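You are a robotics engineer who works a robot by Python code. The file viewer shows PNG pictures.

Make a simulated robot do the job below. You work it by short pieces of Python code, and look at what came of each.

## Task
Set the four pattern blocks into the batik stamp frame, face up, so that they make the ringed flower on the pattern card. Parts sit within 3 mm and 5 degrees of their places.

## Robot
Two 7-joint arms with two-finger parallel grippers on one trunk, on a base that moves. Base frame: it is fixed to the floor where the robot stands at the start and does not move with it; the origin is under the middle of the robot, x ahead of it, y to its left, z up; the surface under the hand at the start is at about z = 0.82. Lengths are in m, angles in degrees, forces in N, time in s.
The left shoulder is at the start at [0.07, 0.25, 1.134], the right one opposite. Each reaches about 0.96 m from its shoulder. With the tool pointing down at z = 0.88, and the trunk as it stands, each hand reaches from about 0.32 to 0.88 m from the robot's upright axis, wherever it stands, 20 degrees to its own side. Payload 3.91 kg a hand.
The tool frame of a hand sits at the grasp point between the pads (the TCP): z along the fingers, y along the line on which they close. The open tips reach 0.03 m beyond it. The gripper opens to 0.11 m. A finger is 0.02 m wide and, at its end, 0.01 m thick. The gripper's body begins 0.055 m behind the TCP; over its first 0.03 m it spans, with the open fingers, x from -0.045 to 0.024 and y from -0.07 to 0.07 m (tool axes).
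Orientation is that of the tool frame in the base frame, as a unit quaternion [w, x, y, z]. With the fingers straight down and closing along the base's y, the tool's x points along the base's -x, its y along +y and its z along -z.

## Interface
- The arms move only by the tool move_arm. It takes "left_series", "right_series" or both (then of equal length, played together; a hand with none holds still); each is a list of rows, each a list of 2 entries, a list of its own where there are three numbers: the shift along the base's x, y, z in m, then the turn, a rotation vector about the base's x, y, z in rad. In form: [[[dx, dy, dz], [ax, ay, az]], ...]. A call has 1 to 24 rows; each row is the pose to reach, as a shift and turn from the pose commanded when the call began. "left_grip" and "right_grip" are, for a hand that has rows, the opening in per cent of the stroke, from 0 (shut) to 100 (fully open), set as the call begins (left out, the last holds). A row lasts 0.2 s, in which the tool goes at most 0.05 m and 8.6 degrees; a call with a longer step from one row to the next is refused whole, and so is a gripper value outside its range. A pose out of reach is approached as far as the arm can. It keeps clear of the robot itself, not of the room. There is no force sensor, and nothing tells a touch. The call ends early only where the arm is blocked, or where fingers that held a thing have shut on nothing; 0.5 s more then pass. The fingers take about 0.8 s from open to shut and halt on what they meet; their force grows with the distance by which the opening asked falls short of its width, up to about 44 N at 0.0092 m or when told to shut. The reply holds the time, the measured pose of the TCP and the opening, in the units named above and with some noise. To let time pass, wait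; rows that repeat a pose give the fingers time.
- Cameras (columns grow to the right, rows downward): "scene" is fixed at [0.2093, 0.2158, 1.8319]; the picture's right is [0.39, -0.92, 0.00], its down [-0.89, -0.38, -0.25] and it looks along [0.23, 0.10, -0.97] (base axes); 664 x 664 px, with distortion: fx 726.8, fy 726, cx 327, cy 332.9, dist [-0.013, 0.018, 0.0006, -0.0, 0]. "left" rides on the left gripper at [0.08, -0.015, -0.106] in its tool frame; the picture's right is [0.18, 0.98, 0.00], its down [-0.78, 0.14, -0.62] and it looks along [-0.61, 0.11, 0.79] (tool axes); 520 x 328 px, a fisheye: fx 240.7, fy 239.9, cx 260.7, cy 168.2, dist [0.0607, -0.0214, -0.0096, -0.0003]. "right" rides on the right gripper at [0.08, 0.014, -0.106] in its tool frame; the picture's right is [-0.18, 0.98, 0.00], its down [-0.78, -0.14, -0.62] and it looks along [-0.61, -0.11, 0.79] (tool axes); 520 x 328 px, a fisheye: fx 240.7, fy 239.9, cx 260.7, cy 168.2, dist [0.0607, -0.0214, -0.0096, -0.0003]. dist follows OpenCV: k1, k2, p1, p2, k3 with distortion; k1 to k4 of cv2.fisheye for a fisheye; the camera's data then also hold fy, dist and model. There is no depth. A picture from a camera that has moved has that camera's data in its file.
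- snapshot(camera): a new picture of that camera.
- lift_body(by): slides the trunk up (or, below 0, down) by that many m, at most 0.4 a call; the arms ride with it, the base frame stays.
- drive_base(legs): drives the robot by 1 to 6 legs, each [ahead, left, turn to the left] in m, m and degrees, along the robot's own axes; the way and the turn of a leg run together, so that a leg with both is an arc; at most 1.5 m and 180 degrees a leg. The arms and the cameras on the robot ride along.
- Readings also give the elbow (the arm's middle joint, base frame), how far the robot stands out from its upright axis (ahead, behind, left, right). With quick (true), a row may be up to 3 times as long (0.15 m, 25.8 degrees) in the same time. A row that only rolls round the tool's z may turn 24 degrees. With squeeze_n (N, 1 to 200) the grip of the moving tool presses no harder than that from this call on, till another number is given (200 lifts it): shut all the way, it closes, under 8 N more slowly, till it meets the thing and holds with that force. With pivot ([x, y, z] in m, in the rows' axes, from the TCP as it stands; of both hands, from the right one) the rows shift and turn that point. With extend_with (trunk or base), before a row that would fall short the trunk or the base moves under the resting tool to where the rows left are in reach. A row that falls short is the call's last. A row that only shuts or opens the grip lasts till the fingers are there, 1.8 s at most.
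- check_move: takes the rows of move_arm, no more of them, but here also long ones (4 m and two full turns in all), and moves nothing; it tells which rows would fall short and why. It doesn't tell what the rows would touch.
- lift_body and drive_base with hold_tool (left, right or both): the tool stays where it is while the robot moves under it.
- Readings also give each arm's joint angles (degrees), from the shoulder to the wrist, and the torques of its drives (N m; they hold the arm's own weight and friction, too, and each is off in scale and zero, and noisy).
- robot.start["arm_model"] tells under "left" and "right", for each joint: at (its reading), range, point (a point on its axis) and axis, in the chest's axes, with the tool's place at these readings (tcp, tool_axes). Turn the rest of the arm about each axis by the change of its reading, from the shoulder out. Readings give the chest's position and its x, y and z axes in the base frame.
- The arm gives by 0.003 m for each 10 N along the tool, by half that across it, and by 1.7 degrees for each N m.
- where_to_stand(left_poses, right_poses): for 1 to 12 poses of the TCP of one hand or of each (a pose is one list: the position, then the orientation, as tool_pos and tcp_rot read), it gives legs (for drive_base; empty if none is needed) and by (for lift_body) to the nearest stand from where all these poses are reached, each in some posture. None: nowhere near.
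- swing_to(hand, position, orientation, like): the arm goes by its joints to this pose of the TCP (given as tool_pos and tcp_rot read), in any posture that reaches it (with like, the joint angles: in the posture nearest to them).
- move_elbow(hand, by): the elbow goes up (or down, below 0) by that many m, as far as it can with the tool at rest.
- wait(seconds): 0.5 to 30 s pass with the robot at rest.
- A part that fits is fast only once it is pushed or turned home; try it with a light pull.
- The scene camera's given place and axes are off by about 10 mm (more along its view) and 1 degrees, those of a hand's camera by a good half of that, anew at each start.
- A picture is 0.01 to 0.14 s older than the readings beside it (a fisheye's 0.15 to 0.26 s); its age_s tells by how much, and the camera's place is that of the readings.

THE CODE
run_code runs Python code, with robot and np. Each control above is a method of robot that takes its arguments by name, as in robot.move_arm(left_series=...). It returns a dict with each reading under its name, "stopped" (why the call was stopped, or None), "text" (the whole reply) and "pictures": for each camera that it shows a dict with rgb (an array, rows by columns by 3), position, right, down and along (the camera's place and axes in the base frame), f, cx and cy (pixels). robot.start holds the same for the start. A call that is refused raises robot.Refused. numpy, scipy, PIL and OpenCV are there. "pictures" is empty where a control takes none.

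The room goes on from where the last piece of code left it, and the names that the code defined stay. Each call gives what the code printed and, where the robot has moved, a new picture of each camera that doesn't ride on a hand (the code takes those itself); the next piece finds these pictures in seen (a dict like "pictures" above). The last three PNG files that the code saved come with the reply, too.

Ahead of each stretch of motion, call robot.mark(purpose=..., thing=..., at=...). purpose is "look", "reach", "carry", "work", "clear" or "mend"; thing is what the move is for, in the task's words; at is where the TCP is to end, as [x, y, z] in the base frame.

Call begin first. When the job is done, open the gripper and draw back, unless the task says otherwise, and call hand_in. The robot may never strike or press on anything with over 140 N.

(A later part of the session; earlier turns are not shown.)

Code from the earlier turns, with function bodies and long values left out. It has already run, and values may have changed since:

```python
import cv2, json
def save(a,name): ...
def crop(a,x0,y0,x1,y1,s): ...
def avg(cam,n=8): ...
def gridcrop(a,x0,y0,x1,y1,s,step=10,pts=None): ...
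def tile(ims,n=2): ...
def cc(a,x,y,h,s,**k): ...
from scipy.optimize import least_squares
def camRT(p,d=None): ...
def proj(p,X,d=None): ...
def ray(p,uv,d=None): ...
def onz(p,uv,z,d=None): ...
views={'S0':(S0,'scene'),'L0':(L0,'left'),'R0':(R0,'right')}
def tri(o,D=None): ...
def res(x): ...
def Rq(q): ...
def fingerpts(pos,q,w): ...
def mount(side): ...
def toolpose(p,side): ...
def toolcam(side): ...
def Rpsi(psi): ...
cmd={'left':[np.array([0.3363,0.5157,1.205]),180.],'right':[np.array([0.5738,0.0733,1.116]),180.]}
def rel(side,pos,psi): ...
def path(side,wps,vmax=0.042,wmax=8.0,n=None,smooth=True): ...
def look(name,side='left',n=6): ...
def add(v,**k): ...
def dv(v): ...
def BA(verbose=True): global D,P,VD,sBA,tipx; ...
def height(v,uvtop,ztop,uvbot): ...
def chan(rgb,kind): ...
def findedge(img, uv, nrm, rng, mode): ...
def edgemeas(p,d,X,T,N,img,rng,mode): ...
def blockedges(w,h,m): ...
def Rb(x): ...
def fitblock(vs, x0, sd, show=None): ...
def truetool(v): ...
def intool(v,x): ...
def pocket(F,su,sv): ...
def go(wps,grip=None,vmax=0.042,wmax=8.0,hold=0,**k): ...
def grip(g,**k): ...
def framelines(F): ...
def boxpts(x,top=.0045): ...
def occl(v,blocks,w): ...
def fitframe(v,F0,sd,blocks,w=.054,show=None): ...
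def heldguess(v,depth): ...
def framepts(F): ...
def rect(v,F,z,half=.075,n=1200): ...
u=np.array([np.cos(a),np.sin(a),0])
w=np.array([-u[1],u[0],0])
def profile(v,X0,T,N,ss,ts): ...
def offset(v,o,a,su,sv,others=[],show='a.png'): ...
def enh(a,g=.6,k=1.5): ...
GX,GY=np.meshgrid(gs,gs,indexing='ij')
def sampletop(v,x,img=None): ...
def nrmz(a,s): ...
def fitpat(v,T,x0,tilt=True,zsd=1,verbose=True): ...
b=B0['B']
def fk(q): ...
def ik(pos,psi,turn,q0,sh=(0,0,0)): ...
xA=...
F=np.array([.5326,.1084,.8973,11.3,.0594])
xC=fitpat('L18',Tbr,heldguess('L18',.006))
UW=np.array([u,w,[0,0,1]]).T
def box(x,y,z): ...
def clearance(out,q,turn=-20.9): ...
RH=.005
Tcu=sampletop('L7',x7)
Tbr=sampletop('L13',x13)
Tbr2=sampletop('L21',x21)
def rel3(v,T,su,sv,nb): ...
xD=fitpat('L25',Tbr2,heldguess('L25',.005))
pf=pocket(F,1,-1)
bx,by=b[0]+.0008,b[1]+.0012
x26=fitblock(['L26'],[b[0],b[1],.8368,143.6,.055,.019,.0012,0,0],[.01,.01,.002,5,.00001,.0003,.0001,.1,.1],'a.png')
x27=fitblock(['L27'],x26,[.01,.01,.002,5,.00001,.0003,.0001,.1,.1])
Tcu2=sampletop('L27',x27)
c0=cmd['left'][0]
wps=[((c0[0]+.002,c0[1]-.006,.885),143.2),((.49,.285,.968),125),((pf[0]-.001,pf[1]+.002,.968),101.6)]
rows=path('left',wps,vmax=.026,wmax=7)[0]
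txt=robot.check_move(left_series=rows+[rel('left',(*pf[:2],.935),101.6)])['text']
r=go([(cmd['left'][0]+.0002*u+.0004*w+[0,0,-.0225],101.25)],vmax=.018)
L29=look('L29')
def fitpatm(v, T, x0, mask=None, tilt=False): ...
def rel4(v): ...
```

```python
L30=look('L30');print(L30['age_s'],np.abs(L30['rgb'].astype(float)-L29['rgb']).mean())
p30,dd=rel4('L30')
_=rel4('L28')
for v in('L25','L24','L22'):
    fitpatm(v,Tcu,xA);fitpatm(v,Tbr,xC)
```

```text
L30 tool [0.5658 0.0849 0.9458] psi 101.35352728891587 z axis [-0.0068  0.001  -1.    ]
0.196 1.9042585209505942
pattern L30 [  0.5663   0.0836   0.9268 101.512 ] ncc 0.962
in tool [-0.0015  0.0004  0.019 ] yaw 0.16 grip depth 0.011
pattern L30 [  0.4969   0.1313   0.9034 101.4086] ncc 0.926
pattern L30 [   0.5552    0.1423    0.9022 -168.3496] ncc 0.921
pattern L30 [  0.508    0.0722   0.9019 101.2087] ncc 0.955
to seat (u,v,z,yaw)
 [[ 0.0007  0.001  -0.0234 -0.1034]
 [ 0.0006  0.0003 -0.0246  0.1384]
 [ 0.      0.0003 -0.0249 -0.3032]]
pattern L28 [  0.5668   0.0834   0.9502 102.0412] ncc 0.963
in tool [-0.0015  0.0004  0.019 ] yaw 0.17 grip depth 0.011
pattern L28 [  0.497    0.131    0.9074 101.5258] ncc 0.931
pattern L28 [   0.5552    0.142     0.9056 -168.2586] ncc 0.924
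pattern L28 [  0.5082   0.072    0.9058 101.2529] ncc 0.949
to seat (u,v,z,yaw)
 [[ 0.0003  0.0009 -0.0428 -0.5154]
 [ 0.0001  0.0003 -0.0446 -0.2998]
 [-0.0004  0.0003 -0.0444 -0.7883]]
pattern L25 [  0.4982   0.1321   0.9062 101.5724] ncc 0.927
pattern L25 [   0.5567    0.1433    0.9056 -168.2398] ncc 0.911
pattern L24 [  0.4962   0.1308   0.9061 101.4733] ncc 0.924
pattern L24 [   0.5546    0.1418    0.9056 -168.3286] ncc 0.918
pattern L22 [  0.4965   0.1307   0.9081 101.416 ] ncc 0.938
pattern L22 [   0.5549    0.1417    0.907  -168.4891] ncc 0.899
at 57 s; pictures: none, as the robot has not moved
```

```python
r=go([(cmd['left'][0]+.0003*u+.0003*w+[0,0,-.0044],101.2)],vmax=.004,hold=1)
L31=look('L31')
p31,dd=rel4('L31')
print(fitpatm('L31',Tcu2,p31,tilt=True)[7:])
save(gridcrop(enh(L31['rgb']),110,0,370,210,5),'a.png')
```

```text
4 rows; t 58.3 stopped: None | cmd [array([0.5669, 0.0879, 0.9411]), np.float64(101.2)] | meas [0.5661, 0.086, 0.9458] [-0.003, 0.633, 0.774, -0.003] 0.0544 [-50.9, 130.0, 41.4, 118.8, 105.0, -64.8, -2.8] [15.54, 8.14, 5.55, 0.45, -0.19, 0.12, 0.15] [0.4633, 0.4137, 1.2897]
L31 tool [0.5658 0.0865 0.9451] psi 101.39830422908085 z axis [-0.0072  0.0006 -1.    ]
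pattern L31 [  0.5663   0.0852   0.9262 101.5741] ncc 0.962
in tool [-0.0014  0.0004  0.019 ] yaw 0.18 grip depth 0.011
pattern L31 [  0.4966   0.1321   0.9072 101.4988] ncc 0.924
pattern L31 [   0.5548    0.1431    0.9059 -168.3159] ncc 0.923
pattern L31 [  0.5077   0.0729   0.9057 101.2945] ncc 0.945
to seat (u,v,z,yaw)
 [[ 0.0002  0.0002 -0.019  -0.0753]
 [ 0.0001 -0.0004 -0.0203  0.1099]
 [-0.0004 -0.0006 -0.0205 -0.2797]]
pattern L31 [  0.5663   0.0853   0.9263 101.6269  -0.1961  -0.0481] ncc 0.962
[-0.1961 -0.0481]
at 58 s; pictures: scene, a.png
```

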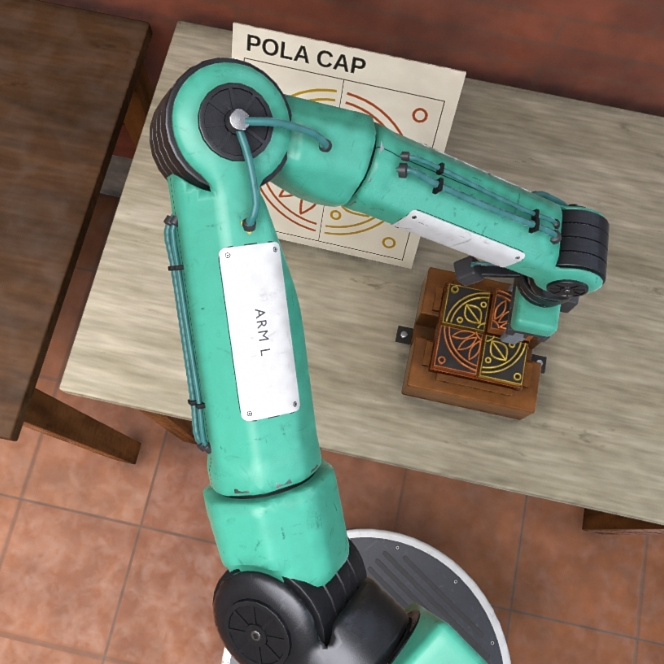

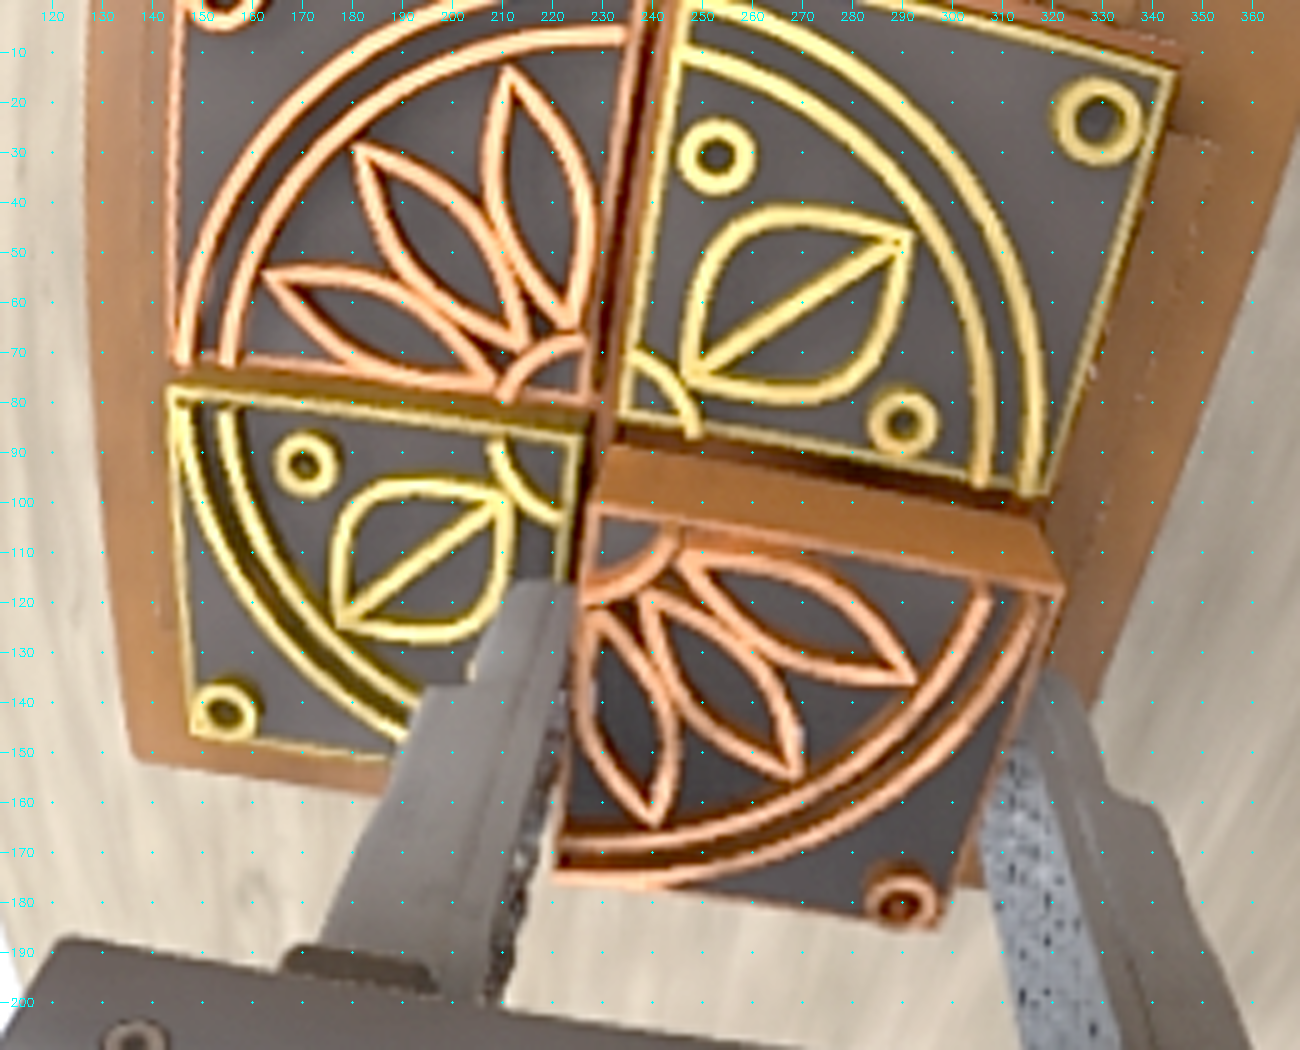

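```python
robot.mark(purpose='clear',thing='copper pattern block in the far-right pocket',at=(cmd['left'][0]+[0,0,.0045]).tolist())
r=go([(cmd['left'][0]+[0,0,.0045],101.2)],grip=54,vmax=.008)
L32=look('L32')
xB=heldguess('L32',-.009);xB[:3]=pocket(F,1,-1)+[0,0,.009]
m=occl('L32',[],.0594)
qs=[fitpatm('L32',T,x,m,tilt=True) for T,x in((Tcu2,xB),(Tcu,xA),(Tbr,xC),(Tbr2,xD))]
for q in qs[1:]: print((qs[0][:3]-q[:3])@UW)
save(gridcrop(enh(L32['rgb']),110,0,370,210,5),'a.png')
```

```text
2 rows; t 58.8 stopped: None | cmd [array([0.5669, 0.0879, 0.9456]), np.float64(101.2)] | meas [0.5659, 0.0861, 0.946] [-0.001, 0.633, 0.774, 0.0] 0.0591 [-50.7, 130.1, 41.3, 119.0, 104.7, -64.8, -2.5] [18.73, 8.38, 6.88, -0.67, -0.14, -0.21, 0.16] [0.4627, 0.4085, 1.2915]
L32 tool [0.5662 0.0842 0.9447] psi 101.27937682554193 z axis [-0.0012  0.0013 -1.    ]
pattern L32 [  0.5672   0.0826   0.9065 101.2554  -0.051   -0.1485] ncc 0.937
pattern L32 [  0.497    0.1299   0.9069 101.1724   0.7296  -2.0202] ncc 0.931
pattern L32 [   0.5549    0.1403    0.905  -168.5893    0.2063    1.5145] ncc 0.931
pattern L32 [  0.5087   0.0708   0.9048 101.1426  -0.1332  -0.1917] ncc 0.948
[ 0.0596 -0.0601 -0.0004]
[ 0.0008 -0.059   0.0015]
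[0.0597 0.0002 0.0017]
at 59 s; pictures: scene, a.png
```

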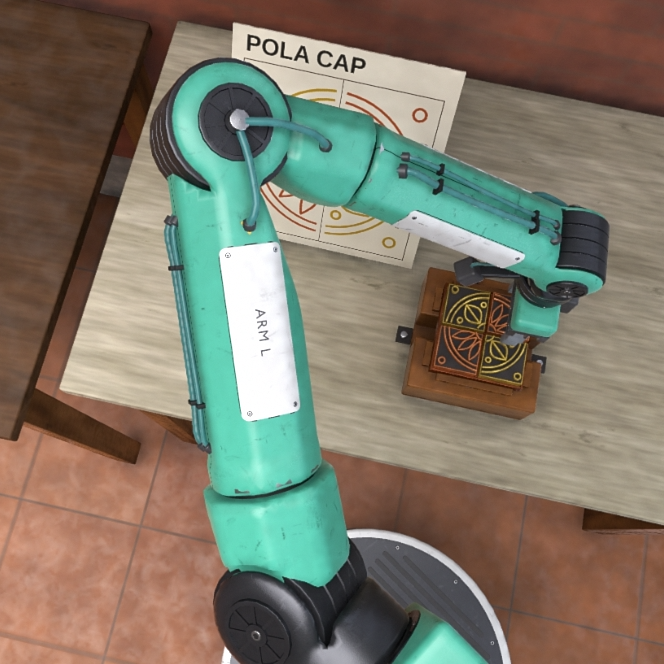

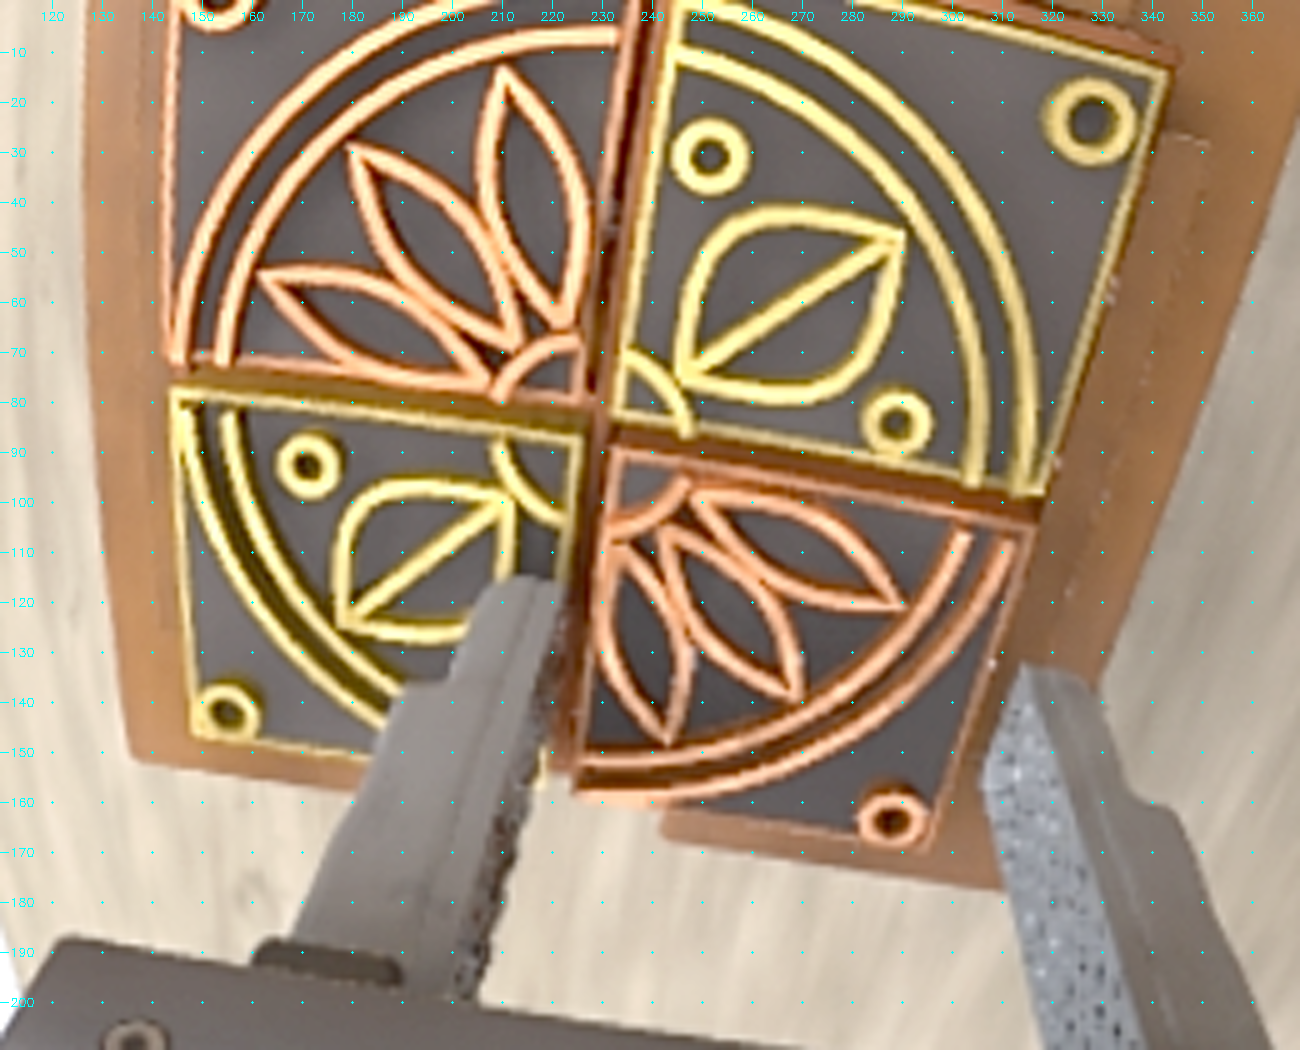

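```python
robot.mark(purpose='clear',thing='batik stamp frame with the four pattern blocks',at=[.45,.30,1.08])
c0=cmd['left'][0]
r=go([(c0+[0,0,.03],101.2),((.51,.19,1.05),101.2),((.45,.30,1.08),101.2)],grip=64,vmax=.036)
L33=look('L33');S2=avg('scene');views['S2']=(S2,'scene')
Fs=fitframe('S0',F,[.01,.01,.00001,5,.00001],[])
for nm,T,x,(a_,b_) in(('far-left brass',Tbr,xC,(1,1)),('far-right copper',Tcu2,xB,(1,-1)),('near-left copper',Tcu,xA,(-1,1)),('near-right brass',Tbr2,xD,(-1,-1))):
    x=x.copy();x[2]=.9062;x[7:]=0
    q=fitpat('S2',T,x,tilt=False,zsd=1e-5,verbose=False);print(nm,'offset mm',((q[:3]-pocket(Fs,a_,b_))@UW*1000)[:2].round(1),'deg',round((q[3]-Fs[3]+45)%90-45,1))
    fitpatm('L33',T,x,occl('L33',[],.07))
save(crop(S2['rgb'],210,10,570,430,3),'a.png')
save(crop(enh(L33['rgb']),200,70,420,230,6),'b.png')
```

```text
11 rows; t 61.7 stopped: None | cmd [array([0.45, 0.3 , 1.08]), np.float64(101.2)] | meas [0.4495, 0.2978, 1.0812] [0.002, 0.633, 0.774, -0.002] 0.0702 [-44.4, 82.7, 75.6, 134.6, 109.0, -115.0, -15.5] [5.48, 14.93, 5.53, -1.21, -0.14, -0.16, 0.14] [0.2792, 0.5897, 1.1055]
L33 tool [0.4487 0.2996 1.0813] psi 101.29594424417267 z axis [ 0.001  -0.0045 -1.    ]
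frame S0 [ 0.5325  0.1081  0.8973 11.3924  0.0594] [(40, -0.09), (40, 0.1), (40, 0.01), (40, 0.0), (40, 0.11), (39, -0.1)]
far-left brass offset mm [-0.5  0.1] deg -0.1
pattern L33 [   0.5551    0.141     0.9066 -168.639 ] ncc 0.765
far-right copper offset mm [0.4 0. ] deg -0.2
numpy/lib/_function_base_impl.py:571: RuntimeWarning: Mean of empty slice.
  avg = a.mean(axis, **keepdims_kw)
numpy/_core/_methods.py:136: RuntimeWarning: invalid value encountered in divide
  ret = um.true_divide(
numpy/lib/_function_base_impl.py:3057: RuntimeWarning: Degrees of freedom <= 0 for slice
  c = cov(x, y, rowvar, dtype=dtype)
numpy/lib/_function_base_impl.py:2914: RuntimeWarning: divide by zero encountered in divide
  c *= np.true_divide(1, fact)
numpy/lib/_function_base_impl.py:2914: RuntimeWarning: invalid value encountered in multiply
  c *= np.true_divide(1, fact)
pattern L33 [  0.5675   0.0851   0.9062 101.2794] ncc nan
near-left copper offset mm [-0.3  0.9] deg 0.2
pattern L33 [  0.4957   0.1325   0.9097 101.3425] ncc 0.816
near-right brass offset mm [0.2 1.1] deg -0.1
pattern L33 [  0.5093   0.0735   0.9062 101.4441] ncc nan
at 62 s; pictures: scene, a.png, b.png
```

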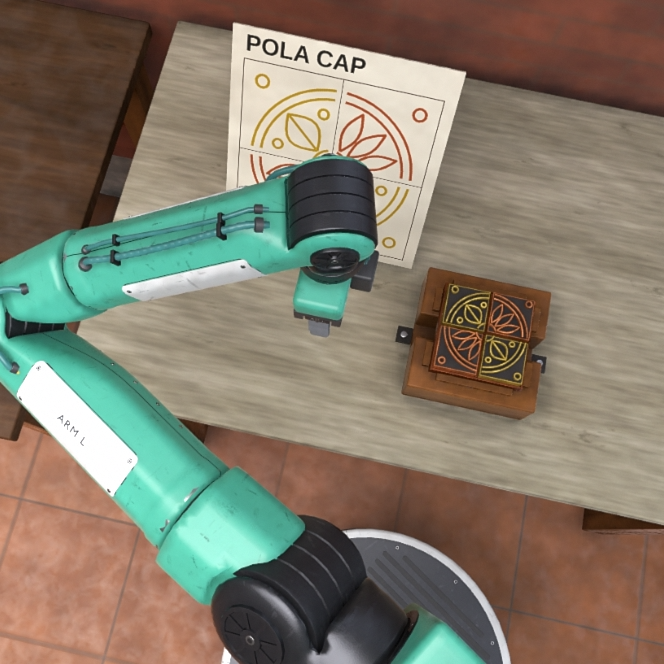

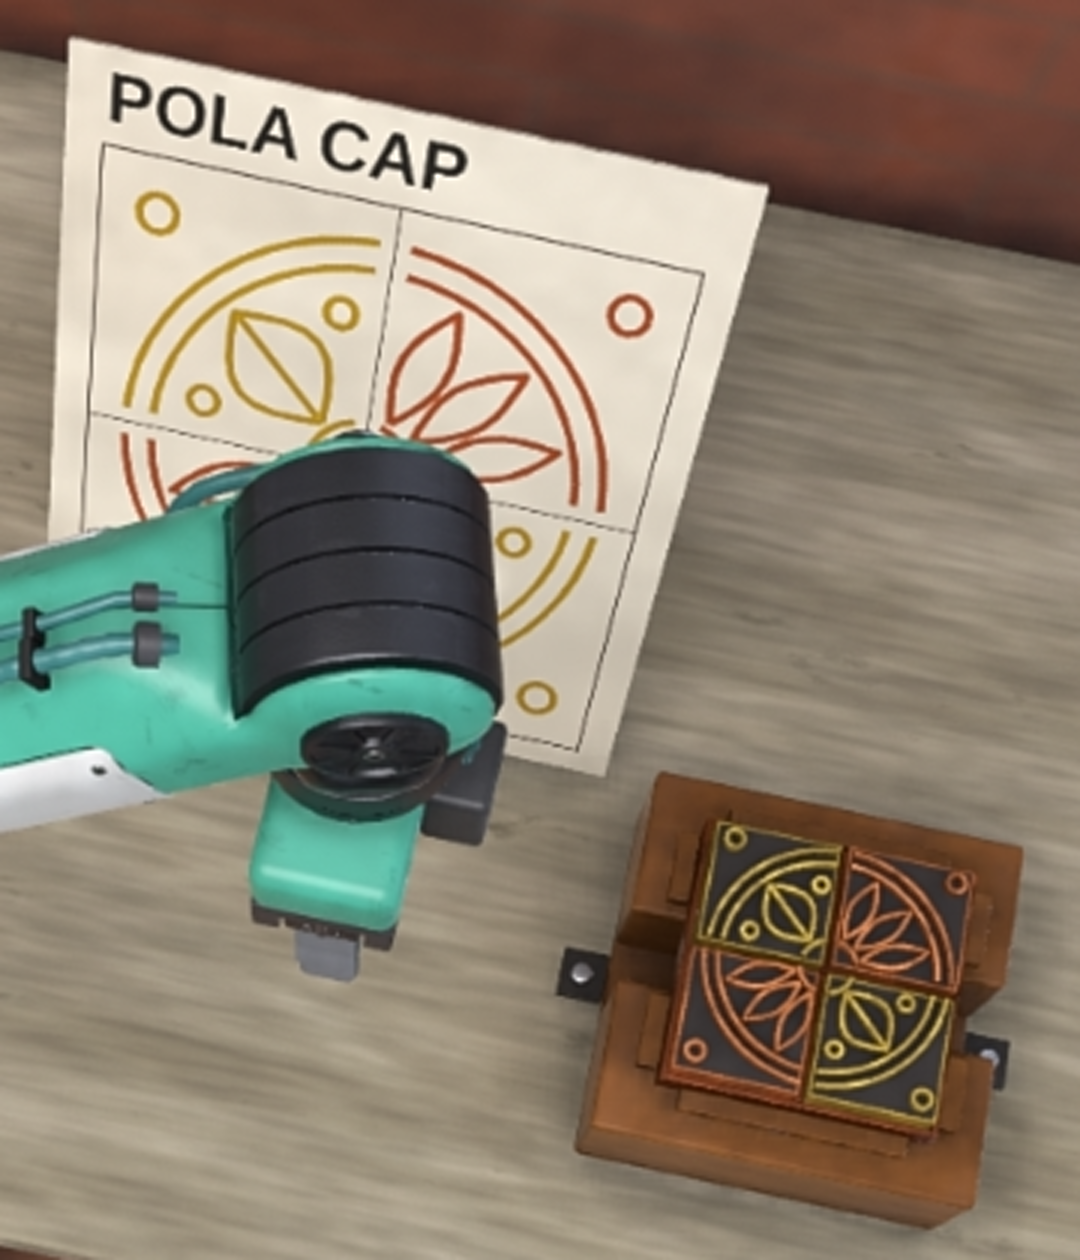

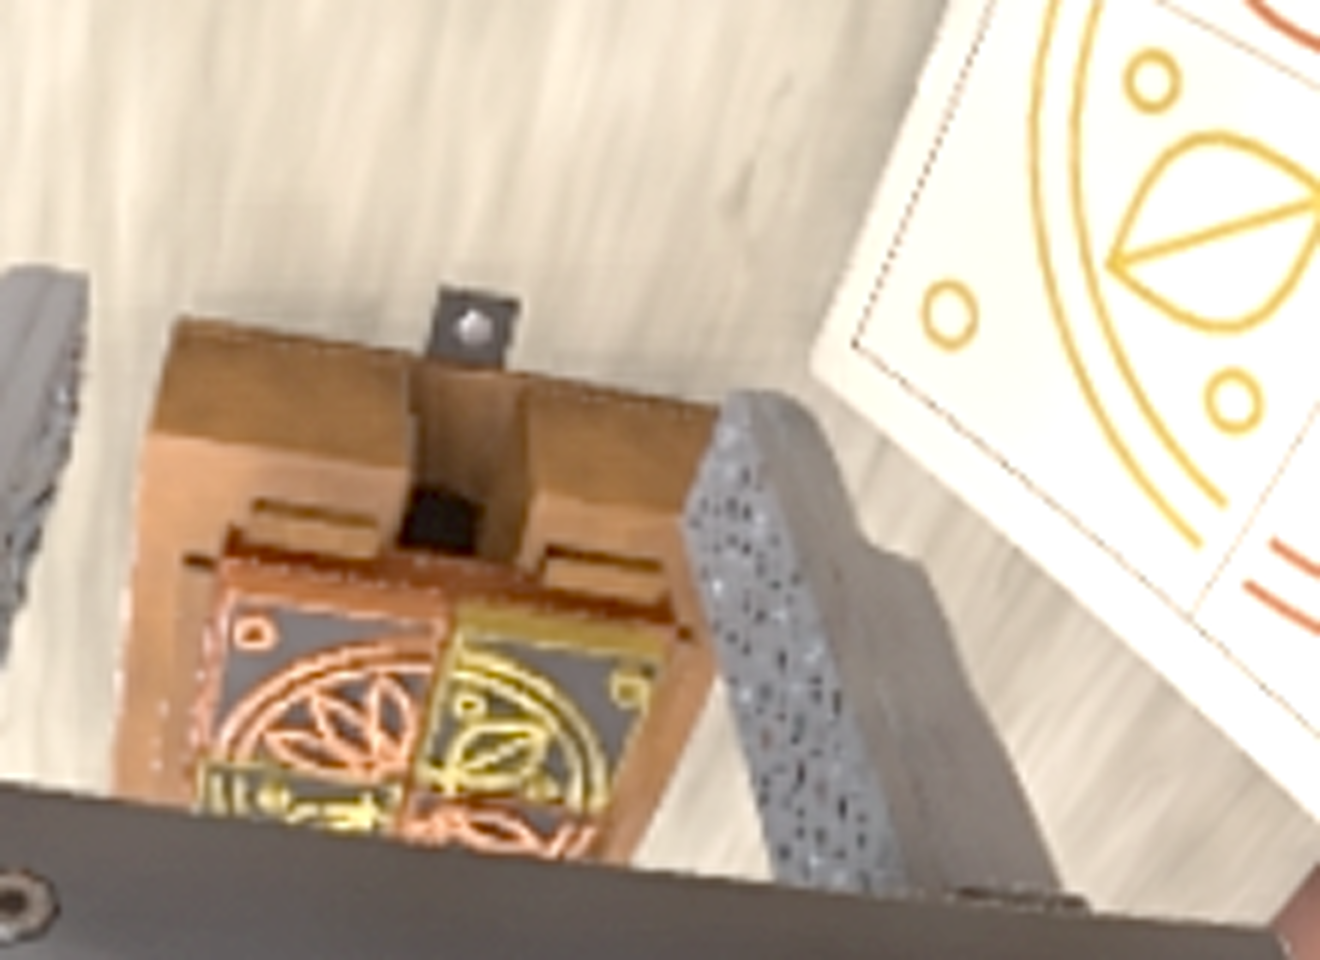

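Request:
hand_in()

```text
Handed in.
```

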